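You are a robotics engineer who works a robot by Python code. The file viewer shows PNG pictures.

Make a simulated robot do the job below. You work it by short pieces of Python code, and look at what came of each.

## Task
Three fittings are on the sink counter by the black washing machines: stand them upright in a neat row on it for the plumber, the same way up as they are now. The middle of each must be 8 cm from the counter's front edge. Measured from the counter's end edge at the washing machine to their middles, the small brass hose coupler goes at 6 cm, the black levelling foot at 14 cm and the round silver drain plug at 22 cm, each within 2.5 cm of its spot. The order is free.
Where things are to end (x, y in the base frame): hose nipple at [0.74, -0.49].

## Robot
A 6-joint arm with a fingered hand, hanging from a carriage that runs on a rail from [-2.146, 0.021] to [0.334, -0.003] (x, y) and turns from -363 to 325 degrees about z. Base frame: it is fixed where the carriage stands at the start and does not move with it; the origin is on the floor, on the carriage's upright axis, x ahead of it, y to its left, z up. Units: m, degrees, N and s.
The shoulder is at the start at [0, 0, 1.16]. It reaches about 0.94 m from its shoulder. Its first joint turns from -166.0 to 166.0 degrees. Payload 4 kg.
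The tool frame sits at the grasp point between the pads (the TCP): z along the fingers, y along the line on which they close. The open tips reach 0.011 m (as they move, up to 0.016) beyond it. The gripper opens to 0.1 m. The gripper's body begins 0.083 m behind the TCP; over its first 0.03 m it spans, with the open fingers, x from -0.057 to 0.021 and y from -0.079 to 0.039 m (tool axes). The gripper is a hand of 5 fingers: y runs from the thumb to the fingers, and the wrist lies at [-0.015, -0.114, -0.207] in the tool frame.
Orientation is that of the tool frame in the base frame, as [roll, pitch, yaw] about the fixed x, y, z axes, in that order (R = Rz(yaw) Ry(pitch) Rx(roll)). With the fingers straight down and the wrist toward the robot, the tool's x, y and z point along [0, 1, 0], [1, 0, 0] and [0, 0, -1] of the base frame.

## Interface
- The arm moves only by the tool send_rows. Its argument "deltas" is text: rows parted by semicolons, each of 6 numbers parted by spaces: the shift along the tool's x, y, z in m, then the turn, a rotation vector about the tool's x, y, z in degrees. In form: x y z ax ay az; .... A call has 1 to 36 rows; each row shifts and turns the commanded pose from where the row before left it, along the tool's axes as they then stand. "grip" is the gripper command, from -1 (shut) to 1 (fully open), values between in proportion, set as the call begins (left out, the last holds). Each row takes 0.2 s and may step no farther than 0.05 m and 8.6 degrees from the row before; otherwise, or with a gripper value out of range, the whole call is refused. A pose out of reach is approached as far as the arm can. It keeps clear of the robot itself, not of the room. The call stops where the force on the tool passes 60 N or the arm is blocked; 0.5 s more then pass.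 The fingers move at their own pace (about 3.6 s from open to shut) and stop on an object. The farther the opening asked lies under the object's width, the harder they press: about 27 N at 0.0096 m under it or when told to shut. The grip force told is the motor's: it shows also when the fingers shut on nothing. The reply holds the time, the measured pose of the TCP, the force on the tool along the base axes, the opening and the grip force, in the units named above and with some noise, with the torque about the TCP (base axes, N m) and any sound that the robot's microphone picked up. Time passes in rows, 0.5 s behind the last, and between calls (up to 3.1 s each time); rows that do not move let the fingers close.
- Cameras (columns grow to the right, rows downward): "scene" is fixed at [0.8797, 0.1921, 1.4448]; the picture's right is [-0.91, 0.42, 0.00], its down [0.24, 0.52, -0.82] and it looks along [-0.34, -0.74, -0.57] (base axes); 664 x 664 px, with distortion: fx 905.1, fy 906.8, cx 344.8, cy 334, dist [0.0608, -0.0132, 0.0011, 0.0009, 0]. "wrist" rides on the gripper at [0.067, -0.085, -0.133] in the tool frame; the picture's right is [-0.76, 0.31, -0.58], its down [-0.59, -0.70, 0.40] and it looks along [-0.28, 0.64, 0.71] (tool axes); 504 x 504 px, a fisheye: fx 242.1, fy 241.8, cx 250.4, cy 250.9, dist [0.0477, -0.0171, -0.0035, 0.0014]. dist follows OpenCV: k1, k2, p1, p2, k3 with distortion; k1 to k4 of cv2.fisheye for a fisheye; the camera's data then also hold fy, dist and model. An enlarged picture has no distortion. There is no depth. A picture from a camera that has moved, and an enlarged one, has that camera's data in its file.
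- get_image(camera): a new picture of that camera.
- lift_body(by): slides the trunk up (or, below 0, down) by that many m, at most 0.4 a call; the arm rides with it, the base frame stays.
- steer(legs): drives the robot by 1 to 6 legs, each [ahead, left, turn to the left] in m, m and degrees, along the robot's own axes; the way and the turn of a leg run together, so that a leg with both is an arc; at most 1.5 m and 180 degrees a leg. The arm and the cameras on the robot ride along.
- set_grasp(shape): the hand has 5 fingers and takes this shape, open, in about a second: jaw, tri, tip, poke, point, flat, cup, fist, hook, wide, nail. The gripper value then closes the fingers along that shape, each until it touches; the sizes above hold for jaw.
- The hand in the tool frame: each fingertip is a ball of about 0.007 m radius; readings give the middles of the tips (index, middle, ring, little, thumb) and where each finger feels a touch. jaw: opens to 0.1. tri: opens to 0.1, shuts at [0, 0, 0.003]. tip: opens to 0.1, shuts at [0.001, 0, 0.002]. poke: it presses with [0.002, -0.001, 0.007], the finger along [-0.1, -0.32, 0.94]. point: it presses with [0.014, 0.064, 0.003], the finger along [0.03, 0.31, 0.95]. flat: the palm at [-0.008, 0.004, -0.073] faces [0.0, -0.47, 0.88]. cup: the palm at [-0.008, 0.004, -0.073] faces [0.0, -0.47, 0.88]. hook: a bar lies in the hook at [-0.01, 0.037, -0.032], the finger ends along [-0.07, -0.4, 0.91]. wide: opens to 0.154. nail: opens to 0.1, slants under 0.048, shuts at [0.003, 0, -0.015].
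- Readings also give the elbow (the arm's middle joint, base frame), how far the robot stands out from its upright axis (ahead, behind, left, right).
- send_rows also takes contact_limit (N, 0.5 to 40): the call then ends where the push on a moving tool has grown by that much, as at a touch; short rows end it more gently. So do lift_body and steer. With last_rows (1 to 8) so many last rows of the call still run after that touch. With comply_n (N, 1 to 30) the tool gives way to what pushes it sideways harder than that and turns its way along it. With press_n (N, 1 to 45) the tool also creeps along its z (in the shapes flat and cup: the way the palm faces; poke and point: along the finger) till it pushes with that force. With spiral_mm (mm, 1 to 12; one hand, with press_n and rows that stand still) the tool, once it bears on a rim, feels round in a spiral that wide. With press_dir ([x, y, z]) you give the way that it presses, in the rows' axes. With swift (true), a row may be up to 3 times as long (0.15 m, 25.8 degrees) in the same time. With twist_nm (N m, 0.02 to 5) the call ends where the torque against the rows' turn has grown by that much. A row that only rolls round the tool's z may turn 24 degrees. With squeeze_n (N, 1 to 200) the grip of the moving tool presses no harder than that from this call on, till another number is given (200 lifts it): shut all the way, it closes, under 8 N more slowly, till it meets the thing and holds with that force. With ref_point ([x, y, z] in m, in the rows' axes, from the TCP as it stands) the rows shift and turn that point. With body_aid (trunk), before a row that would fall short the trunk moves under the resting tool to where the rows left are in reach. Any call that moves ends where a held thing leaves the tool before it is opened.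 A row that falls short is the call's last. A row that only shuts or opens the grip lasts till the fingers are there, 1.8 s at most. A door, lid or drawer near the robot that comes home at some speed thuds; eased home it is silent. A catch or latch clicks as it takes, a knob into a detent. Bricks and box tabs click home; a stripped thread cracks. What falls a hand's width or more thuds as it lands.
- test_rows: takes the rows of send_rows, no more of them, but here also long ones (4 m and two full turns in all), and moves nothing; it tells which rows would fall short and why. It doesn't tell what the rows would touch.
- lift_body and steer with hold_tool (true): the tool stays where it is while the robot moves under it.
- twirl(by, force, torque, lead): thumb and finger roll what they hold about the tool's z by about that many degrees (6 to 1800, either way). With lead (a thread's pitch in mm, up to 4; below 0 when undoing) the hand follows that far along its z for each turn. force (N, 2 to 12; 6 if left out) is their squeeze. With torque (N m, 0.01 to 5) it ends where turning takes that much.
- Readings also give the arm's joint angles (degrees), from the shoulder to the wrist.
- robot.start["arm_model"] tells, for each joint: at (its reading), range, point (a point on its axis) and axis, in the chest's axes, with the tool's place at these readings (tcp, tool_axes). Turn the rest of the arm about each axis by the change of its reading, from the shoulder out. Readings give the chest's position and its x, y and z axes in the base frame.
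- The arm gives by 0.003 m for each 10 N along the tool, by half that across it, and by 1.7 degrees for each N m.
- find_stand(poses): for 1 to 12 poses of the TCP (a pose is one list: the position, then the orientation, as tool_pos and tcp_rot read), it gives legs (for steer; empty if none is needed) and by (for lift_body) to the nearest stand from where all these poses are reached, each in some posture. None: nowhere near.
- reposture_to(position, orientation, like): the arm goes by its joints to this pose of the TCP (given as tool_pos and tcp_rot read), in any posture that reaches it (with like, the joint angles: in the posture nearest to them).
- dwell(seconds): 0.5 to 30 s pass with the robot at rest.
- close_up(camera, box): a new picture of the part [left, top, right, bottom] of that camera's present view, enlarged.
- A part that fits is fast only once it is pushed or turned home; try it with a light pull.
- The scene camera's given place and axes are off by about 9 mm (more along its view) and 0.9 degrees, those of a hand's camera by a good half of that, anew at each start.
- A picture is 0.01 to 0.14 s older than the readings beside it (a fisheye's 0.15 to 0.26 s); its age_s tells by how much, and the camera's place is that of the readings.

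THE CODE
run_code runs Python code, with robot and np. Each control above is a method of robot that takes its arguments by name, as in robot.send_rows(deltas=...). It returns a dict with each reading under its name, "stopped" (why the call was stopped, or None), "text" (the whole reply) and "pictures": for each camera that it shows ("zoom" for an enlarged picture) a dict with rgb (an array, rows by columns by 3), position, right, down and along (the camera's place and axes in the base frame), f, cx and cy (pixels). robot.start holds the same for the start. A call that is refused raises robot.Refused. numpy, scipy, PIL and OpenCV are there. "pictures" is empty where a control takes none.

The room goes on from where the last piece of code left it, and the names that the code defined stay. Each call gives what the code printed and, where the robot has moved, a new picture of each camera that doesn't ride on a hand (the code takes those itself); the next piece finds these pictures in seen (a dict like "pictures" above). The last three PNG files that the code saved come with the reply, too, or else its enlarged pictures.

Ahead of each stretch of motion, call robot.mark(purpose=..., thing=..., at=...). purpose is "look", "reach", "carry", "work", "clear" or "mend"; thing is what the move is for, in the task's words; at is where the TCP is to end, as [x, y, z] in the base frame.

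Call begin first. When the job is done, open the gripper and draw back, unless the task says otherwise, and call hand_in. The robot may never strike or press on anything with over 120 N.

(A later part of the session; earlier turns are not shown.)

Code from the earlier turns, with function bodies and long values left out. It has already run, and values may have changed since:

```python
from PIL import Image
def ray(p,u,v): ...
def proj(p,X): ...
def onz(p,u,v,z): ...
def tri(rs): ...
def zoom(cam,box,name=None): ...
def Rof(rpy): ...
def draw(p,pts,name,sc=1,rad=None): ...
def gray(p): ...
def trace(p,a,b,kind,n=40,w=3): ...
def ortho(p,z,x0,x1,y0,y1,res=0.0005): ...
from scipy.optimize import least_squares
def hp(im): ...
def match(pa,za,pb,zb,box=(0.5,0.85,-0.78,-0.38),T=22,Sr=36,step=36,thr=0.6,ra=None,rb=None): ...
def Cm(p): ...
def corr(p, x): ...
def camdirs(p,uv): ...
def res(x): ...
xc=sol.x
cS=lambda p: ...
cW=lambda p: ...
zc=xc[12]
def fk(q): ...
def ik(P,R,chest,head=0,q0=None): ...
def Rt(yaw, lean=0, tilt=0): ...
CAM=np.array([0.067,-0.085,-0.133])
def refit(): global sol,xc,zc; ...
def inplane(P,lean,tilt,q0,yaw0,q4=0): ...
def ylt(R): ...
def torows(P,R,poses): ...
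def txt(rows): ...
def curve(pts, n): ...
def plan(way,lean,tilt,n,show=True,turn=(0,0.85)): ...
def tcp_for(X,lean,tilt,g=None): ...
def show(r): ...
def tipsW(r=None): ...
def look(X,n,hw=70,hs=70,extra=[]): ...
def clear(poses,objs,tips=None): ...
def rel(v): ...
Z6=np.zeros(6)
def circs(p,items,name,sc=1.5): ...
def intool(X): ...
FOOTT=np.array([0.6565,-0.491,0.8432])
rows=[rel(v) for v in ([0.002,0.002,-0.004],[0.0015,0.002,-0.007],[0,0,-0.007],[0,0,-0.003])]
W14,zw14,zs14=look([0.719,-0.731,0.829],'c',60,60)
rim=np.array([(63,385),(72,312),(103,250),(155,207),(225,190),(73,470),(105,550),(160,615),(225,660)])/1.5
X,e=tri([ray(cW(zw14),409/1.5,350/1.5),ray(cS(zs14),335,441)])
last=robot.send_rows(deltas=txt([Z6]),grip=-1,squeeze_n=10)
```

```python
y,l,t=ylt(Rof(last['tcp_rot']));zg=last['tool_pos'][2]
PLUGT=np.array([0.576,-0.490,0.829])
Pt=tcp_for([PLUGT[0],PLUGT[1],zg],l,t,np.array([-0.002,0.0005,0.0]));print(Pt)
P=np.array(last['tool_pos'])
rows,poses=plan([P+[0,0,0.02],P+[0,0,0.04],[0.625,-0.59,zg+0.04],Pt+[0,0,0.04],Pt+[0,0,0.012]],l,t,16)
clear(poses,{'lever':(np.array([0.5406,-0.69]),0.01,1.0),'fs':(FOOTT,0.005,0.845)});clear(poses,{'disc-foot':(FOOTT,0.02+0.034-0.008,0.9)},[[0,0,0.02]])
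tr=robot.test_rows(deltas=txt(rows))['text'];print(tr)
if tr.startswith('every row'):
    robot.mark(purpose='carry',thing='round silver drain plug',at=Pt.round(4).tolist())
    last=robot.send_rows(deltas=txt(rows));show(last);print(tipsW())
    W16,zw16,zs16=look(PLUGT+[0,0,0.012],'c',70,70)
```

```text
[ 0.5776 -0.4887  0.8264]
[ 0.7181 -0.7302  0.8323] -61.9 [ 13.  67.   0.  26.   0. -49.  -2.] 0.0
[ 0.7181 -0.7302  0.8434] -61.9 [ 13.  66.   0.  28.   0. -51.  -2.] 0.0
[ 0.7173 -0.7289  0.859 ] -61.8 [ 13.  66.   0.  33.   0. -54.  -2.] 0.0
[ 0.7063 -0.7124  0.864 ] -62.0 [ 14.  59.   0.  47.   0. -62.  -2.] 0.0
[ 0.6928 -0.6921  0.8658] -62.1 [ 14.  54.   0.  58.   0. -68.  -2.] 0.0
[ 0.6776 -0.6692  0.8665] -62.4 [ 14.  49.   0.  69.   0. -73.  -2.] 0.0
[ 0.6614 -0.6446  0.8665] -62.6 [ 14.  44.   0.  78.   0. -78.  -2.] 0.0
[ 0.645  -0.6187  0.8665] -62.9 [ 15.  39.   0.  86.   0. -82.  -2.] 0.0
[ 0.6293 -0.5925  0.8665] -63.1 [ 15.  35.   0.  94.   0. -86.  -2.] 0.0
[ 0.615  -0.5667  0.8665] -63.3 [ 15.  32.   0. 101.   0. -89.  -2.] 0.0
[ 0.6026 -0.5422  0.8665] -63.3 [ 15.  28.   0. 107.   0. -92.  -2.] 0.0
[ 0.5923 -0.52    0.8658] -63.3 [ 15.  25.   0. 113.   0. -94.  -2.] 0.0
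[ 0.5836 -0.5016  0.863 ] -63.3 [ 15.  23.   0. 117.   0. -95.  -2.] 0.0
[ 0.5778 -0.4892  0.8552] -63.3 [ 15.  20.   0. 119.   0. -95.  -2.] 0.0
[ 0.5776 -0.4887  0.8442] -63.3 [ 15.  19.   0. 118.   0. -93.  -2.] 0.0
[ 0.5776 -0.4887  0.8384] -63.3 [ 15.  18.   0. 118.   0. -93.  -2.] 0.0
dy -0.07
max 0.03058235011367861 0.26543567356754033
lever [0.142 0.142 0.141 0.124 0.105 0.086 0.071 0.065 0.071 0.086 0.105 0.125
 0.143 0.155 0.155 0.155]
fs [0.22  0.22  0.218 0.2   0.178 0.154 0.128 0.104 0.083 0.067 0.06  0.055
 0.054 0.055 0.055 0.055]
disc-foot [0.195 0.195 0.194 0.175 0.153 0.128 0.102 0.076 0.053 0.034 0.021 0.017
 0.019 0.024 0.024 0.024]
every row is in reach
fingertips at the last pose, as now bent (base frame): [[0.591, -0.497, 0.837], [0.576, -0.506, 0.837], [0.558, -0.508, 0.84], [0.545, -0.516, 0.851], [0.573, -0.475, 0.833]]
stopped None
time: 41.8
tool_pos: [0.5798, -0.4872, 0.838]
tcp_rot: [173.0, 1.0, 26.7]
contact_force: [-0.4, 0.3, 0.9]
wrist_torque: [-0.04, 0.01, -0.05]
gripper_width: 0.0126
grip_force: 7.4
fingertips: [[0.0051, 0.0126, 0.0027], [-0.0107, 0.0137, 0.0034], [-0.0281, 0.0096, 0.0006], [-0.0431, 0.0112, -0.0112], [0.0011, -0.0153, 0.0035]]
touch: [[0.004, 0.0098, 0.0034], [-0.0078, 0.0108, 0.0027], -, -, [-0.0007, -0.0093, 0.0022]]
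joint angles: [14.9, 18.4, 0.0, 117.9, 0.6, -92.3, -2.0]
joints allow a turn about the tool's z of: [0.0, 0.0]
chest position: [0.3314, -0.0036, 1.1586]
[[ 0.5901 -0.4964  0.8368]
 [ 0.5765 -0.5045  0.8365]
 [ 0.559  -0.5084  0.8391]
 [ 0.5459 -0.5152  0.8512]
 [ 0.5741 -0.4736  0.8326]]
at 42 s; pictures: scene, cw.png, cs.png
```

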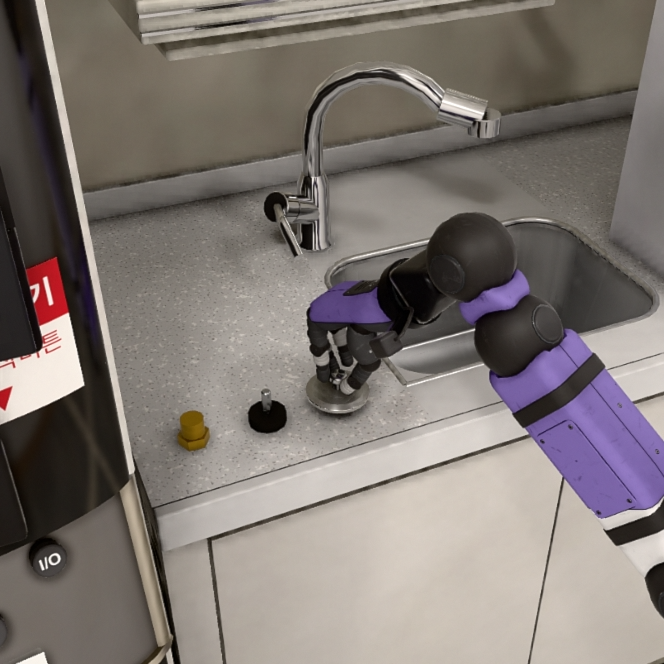

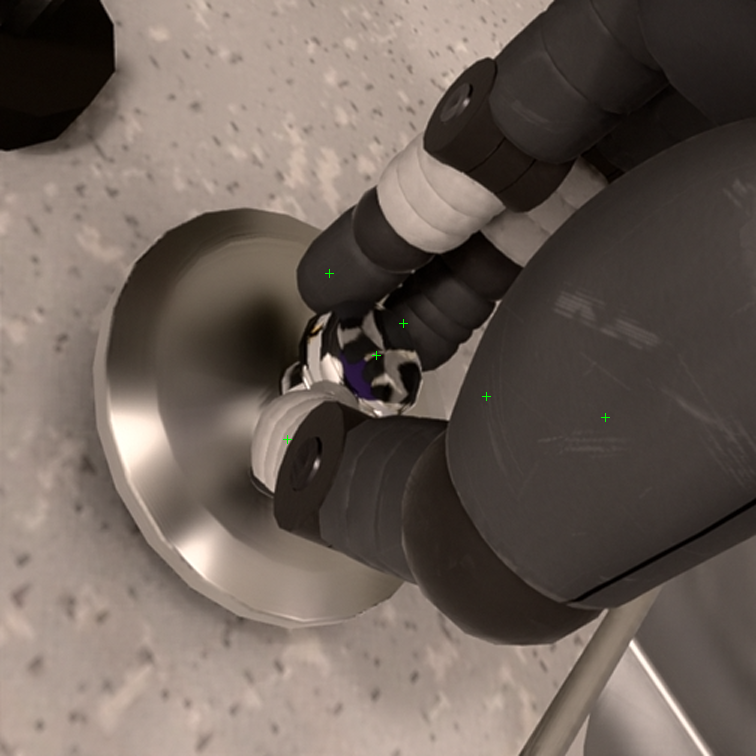

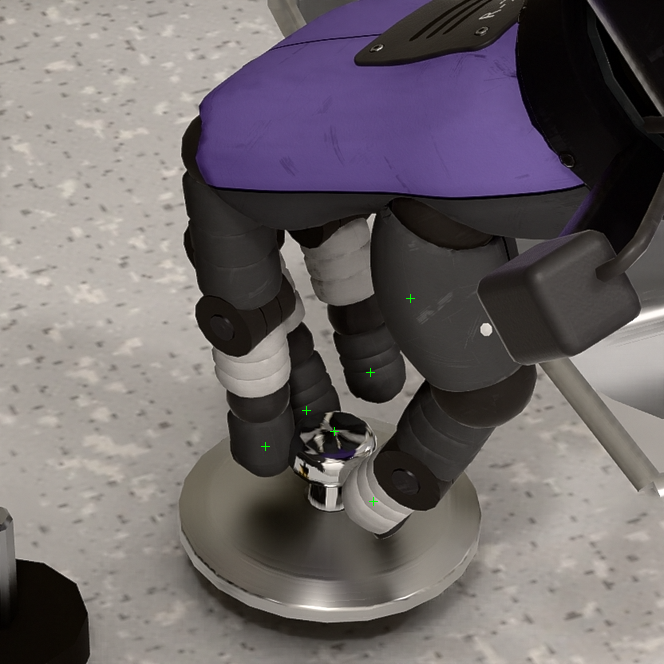

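```python
print(onz(cS(zs16),336,431,0.841))
P=np.array(last['tool_pos'])
rows,poses=plan([[P[0]-0.0005,P[1]-0.001,zg-0.002]],1,2,5,turn=(0,0.6))
tr=robot.test_rows(deltas=txt(rows))['text'];print(tr)
if tr.startswith('every row'):
    last=robot.send_rows(deltas=txt(rows),contact_limit=3);show(last);print(tipsW())
    W17,zw17,zs17=look(PLUGT,'c',70,70)
```

```text
[ 0.5758 -0.4898  0.841 ]
[ 0.5797 -0.4873  0.8365] -63.0 [ 15.  19.   0. 118.   0. -93.  -2.] 0.0
[ 0.5796 -0.4876  0.8332] -63.1 [ 15.  20.   0. 116.   0. -95.  -2.] 0.0
[ 0.5795 -0.4878  0.8293] -63.1 [ 15.  21.   0. 115.   0. -96.  -2.] 0.0
[ 0.5794 -0.4881  0.826 ] -63.1 [ 15.  20.   0. 115.   0. -96.  -2.] 0.0
[ 0.5793 -0.4882  0.8245] -63.1 [ 15.  20.   0. 114.   0. -96.  -2.] 0.0
dy -0.14
max 0.003964496137009509 2.0526002428648322
every row is in reach
fingertips at the last pose, as now bent (base frame): [[0.589, -0.498, 0.822], [0.575, -0.507, 0.821], [0.558, -0.51, 0.824], [0.545, -0.518, 0.837], [0.573, -0.475, 0.821]]
stopped None
time: 43.4
tool_pos: [0.5799, -0.4887, 0.8256]
tcp_rot: [177.9, 0.9, 26.7]
contact_force: [0.8, -0.2, 1.1]
wrist_torque: [-0.02, 0.02, -0.02]
gripper_width: 0.0123
grip_force: 7.2
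fingertips: [[0.0051, 0.0126, 0.0027], [-0.011, 0.0142, 0.0028], [-0.0281, 0.0096, 0.0006], [-0.0431, 0.0112, -0.0112], [-0.0004, -0.0145, 0.0033]]
touch: [[0.0032, 0.0078, 0.0033], [-0.0078, 0.0091, 0.0032], -, -, [-0.0018, -0.0101, 0.0031]]
joint angles: [14.9, 20.5, 0.0, 114.2, -0.3, -95.6, -1.2]
joints allow a turn about the tool's z of: [0.0, 0.0]
chest position: [0.3314, -0.0037, 1.1586]
[[ 0.5901 -0.4978  0.8233]
 [ 0.5765 -0.5064  0.8235]
 [ 0.5591 -0.5099  0.8258]
 [ 0.5464 -0.5176  0.8379]
 [ 0.573  -0.4761  0.8218]]
at 43 s; pictures: scene, cw.png, cs.png
```

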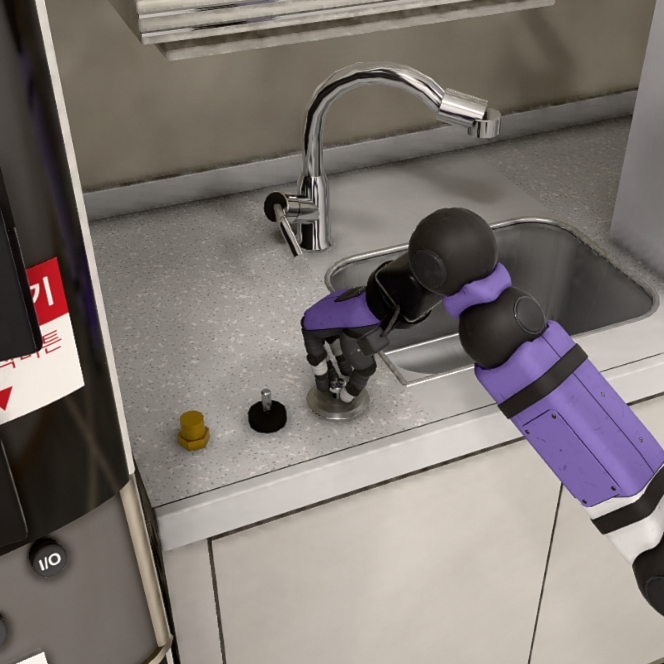

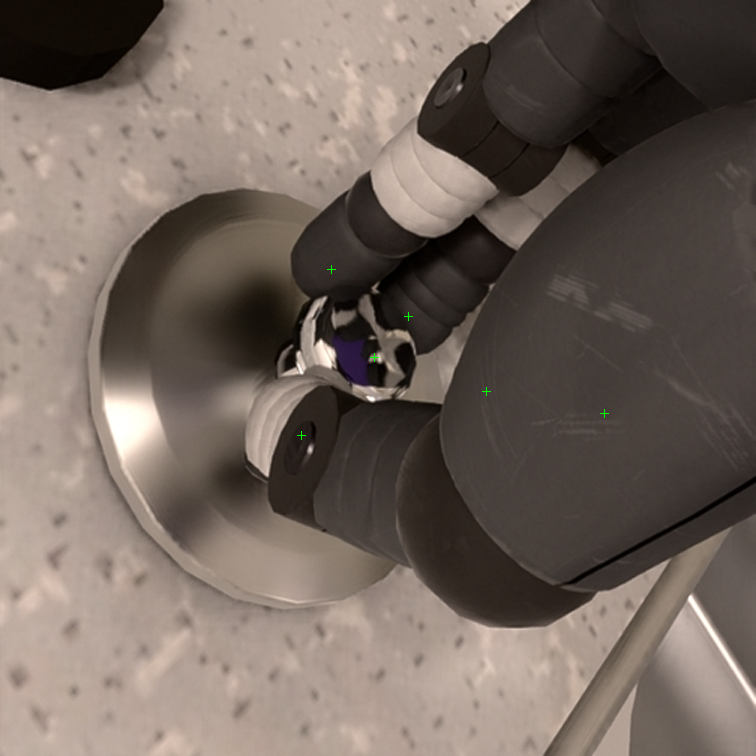

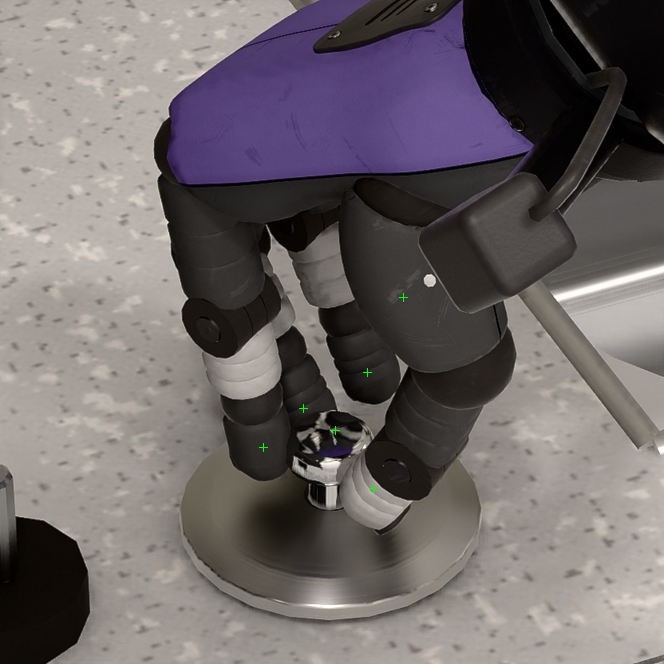

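```python
P=np.array(last['tool_pos']);Pe=np.array([0.56,-0.45,0.97])
robot.mark(purpose='clear',thing='round silver drain plug',at=Pe.tolist())
last=robot.send_rows(deltas=txt([Z6]),grip=-0.26);show(last)
P=np.array(last['tool_pos'])
rows,poses=plan([P+[0,0,0.08],Pe],1,12,9,turn=(0.2,1))
tr=robot.test_rows(deltas=txt(rows))['text'];print(tr)
if tr.startswith('every row') and 'touch' not in last['text']:
    last=robot.send_rows(deltas=txt(rows),grip=1);show(last)
ZE=zoom('scene',[140,300,390,550],'ze.png')
WE=robot.get_image(camera='wrist')['pictures']['wrist'];u,v=proj(cW(WE),[0.67,-0.47,zc])[0]
ZWE=zoom('wrist',[u-115,v-105,u+115,v+125],'zwe.png')
o,xs,ys=ortho(cW(ZWE),zc,0.5,0.85,-0.60,-0.38,0.0004);Image.fromarray(o).save('oe.png')
```

```text
stopped None
time: 44.7
tool_pos: [0.5811, -0.489, 0.825]
tcp_rot: [178.0, 1.1, 26.8]
contact_force: [0.4, -0.3, 0.3]
mean force: [0.55, 0.02, 0.61]
wrist_torque: [0.01, 0.01, 0.01]
gripper_width: 0.0342
grip_force: 0.0
fingertips: [[0.0064, 0.0255, 0.0036], [-0.0114, 0.025, 0.0044], [-0.0286, 0.025, 0.0009], [-0.0429, 0.0267, -0.0126], [0.0003, -0.0272, 0.0027]]
joint angles: [14.9, 20.4, 0.0, 114.2, -0.3, -95.6, -1.1]
joints allow a turn about the tool's z of: [0.0, 0.0]
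chest position: [0.3314, -0.0036, 1.1586]
[ 0.5811 -0.489   0.8316] -62.9 [ 15.  21.   0. 115.  -0. -97.  -1.] 0.0
[ 0.5811 -0.489   0.8458] -62.9 [ 15.  23.   0. 115.  -0. -99.  -1.] 0.0
[ 0.5811 -0.489   0.866 ] -63.0 [  15.   24.    0.  117.   -0. -101.   -2.] 0.0
[ 0.58   -0.4869  0.8902] -63.0 [  15.   26.    0.  119.   -0. -103.   -2.] 0.0
[ 0.5765 -0.4804  0.9147] -63.1 [  15.   27.    0.  123.   -0. -106.   -2.] 0.0
[ 0.571  -0.4703  0.9361] -63.2 [  15.   27.    0.  127.   -0. -108.   -1.] 0.0
[ 0.5656 -0.4603  0.9529] -63.3 [  15.   28.    0.  130.   -0. -110.   -1.] 0.0
[ 0.5618 -0.4533  0.9645] -63.4 [  15.   28.    0.  132.   -0. -112.   -1.] 0.0
[ 0.56 -0.45  0.97] -63.5 [  15.   28.    0.  134.   -0. -113.   -1.] 0.0
dy -0.23
max 0.025635730510640956 2.055130028203527
every row is in reach
fingertips at the last pose, as now bent (base frame): [[0.574, -0.471, 0.971], [0.558, -0.478, 0.971], [0.543, -0.485, 0.974], [0.529, -0.49, 0.988], [0.546, -0.427, 0.961]]
stopped None
time: 46.9
tool_pos: [0.5576, -0.4506, 0.9694]
tcp_rot: [168.1, 0.9, 25.6]
contact_force: [-0.6, -0.2, -1.0]
wrist_torque: [-0.03, -0.02, 0.0]
gripper_width: 0.0993
grip_force: 0.0
fingertips: [[0.0056, 0.0561, 0.0003], [-0.0104, 0.0568, 0.0042], [-0.028, 0.0568, 0.0001], [-0.0428, 0.0542, -0.0208], [0.0004, -0.058, 0.0032]]
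joint angles: [15.3, 28.2, 0.0, 133.5, -0.9, -112.8, -0.1]
joints allow a turn about the tool's z of: [10.0, -10.0]
chest position: [0.3314, -0.0037, 1.1586]
at 47 s; pictures: scene, ze.png, zwe.png, oe.png
```

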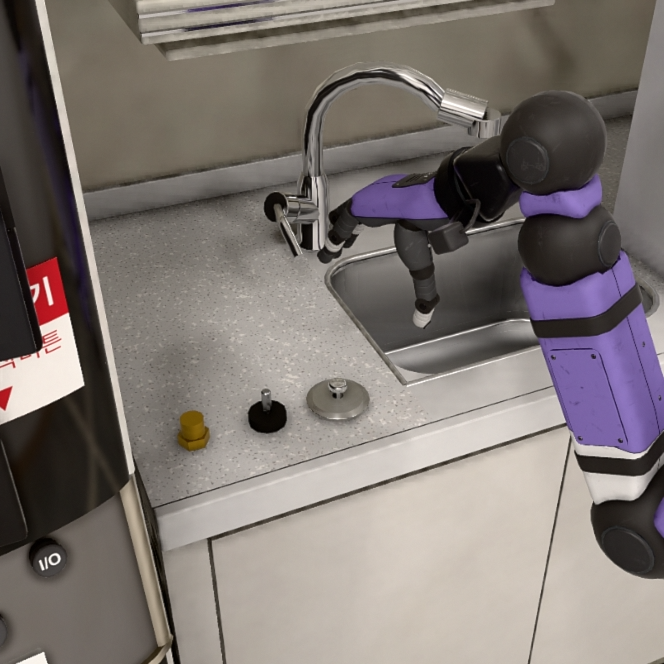

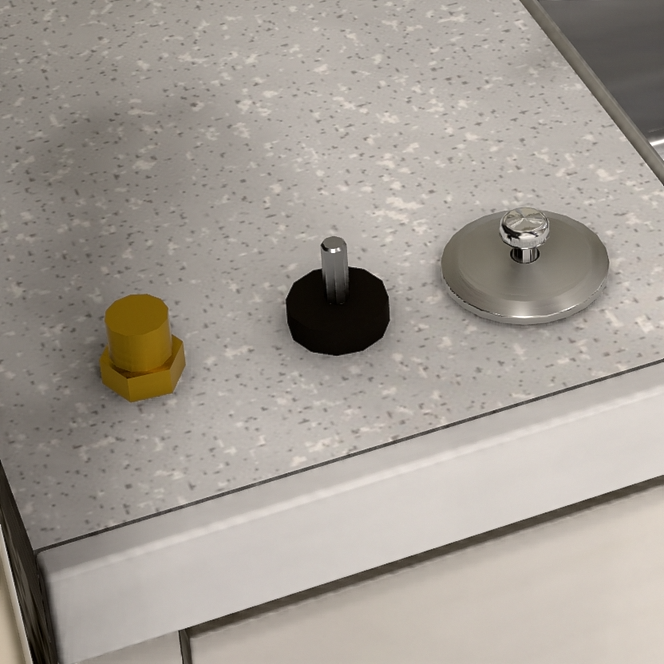

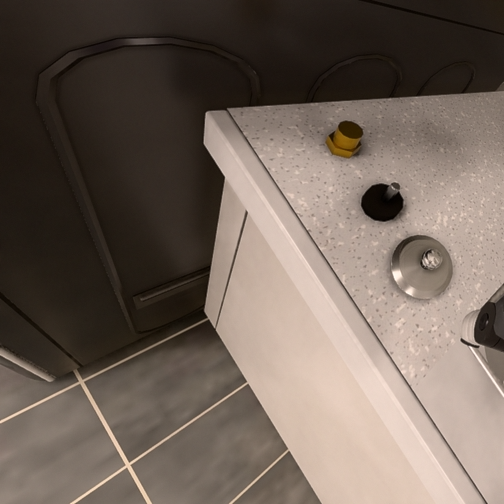

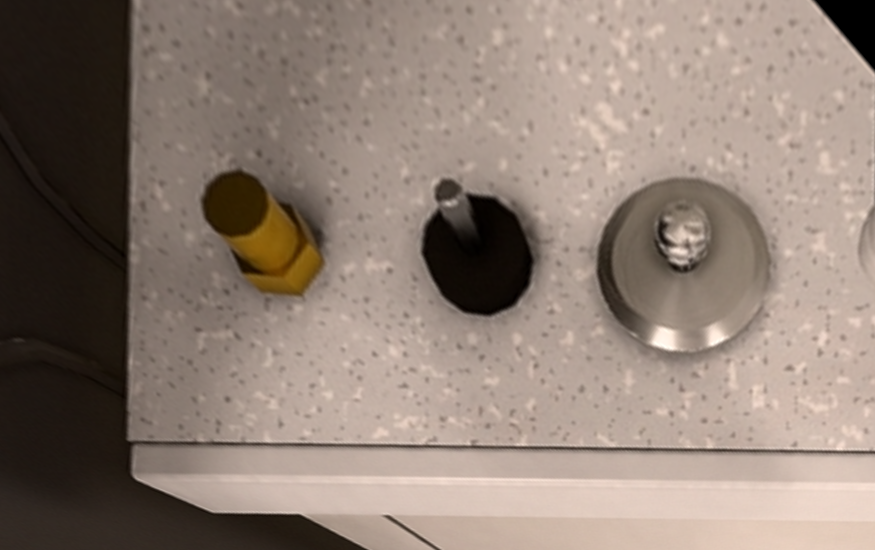

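```python
C=np.array([0.7962,-0.409]);a=xc[13];ux=np.array([np.cos(a),np.sin(a)]);uy=np.array([-np.sin(a),np.cos(a)])
for n,s_,w_,z in(('coupler',(136.5,315),(350,130),0.8332),('foot',(333.5,243),(395,186),0.8432),('plug',(524,219),(432,258),0.829)):
    for X in (onz(cS(ZE),*s_,z),onz(cW(ZWE),*w_,z)):
        d=C-X[:2];print(n,X[:2],'from end %.1f cm, from front %.1f cm'%(100*d@ux,100*d@uy))
```

```text
coupler [ 0.7348 -0.4937] from end 6.0 cm, from front 8.6 cm
coupler [ 0.7357 -0.4956] from end 5.9 cm, from front 8.7 cm
foot [ 0.6566 -0.4912] from end 13.9 cm, from front 8.4 cm
foot [ 0.6566 -0.493 ] from end 13.9 cm, from front 8.6 cm
plug [ 0.5773 -0.4902] from end 21.8 cm, from front 8.4 cm
plug [ 0.5766 -0.4895] from end 21.9 cm, from front 8.3 cm
at 47 s; pictures: none, as the robot has not moved
```

Request:
hand_in()

```text
Handed in.
```

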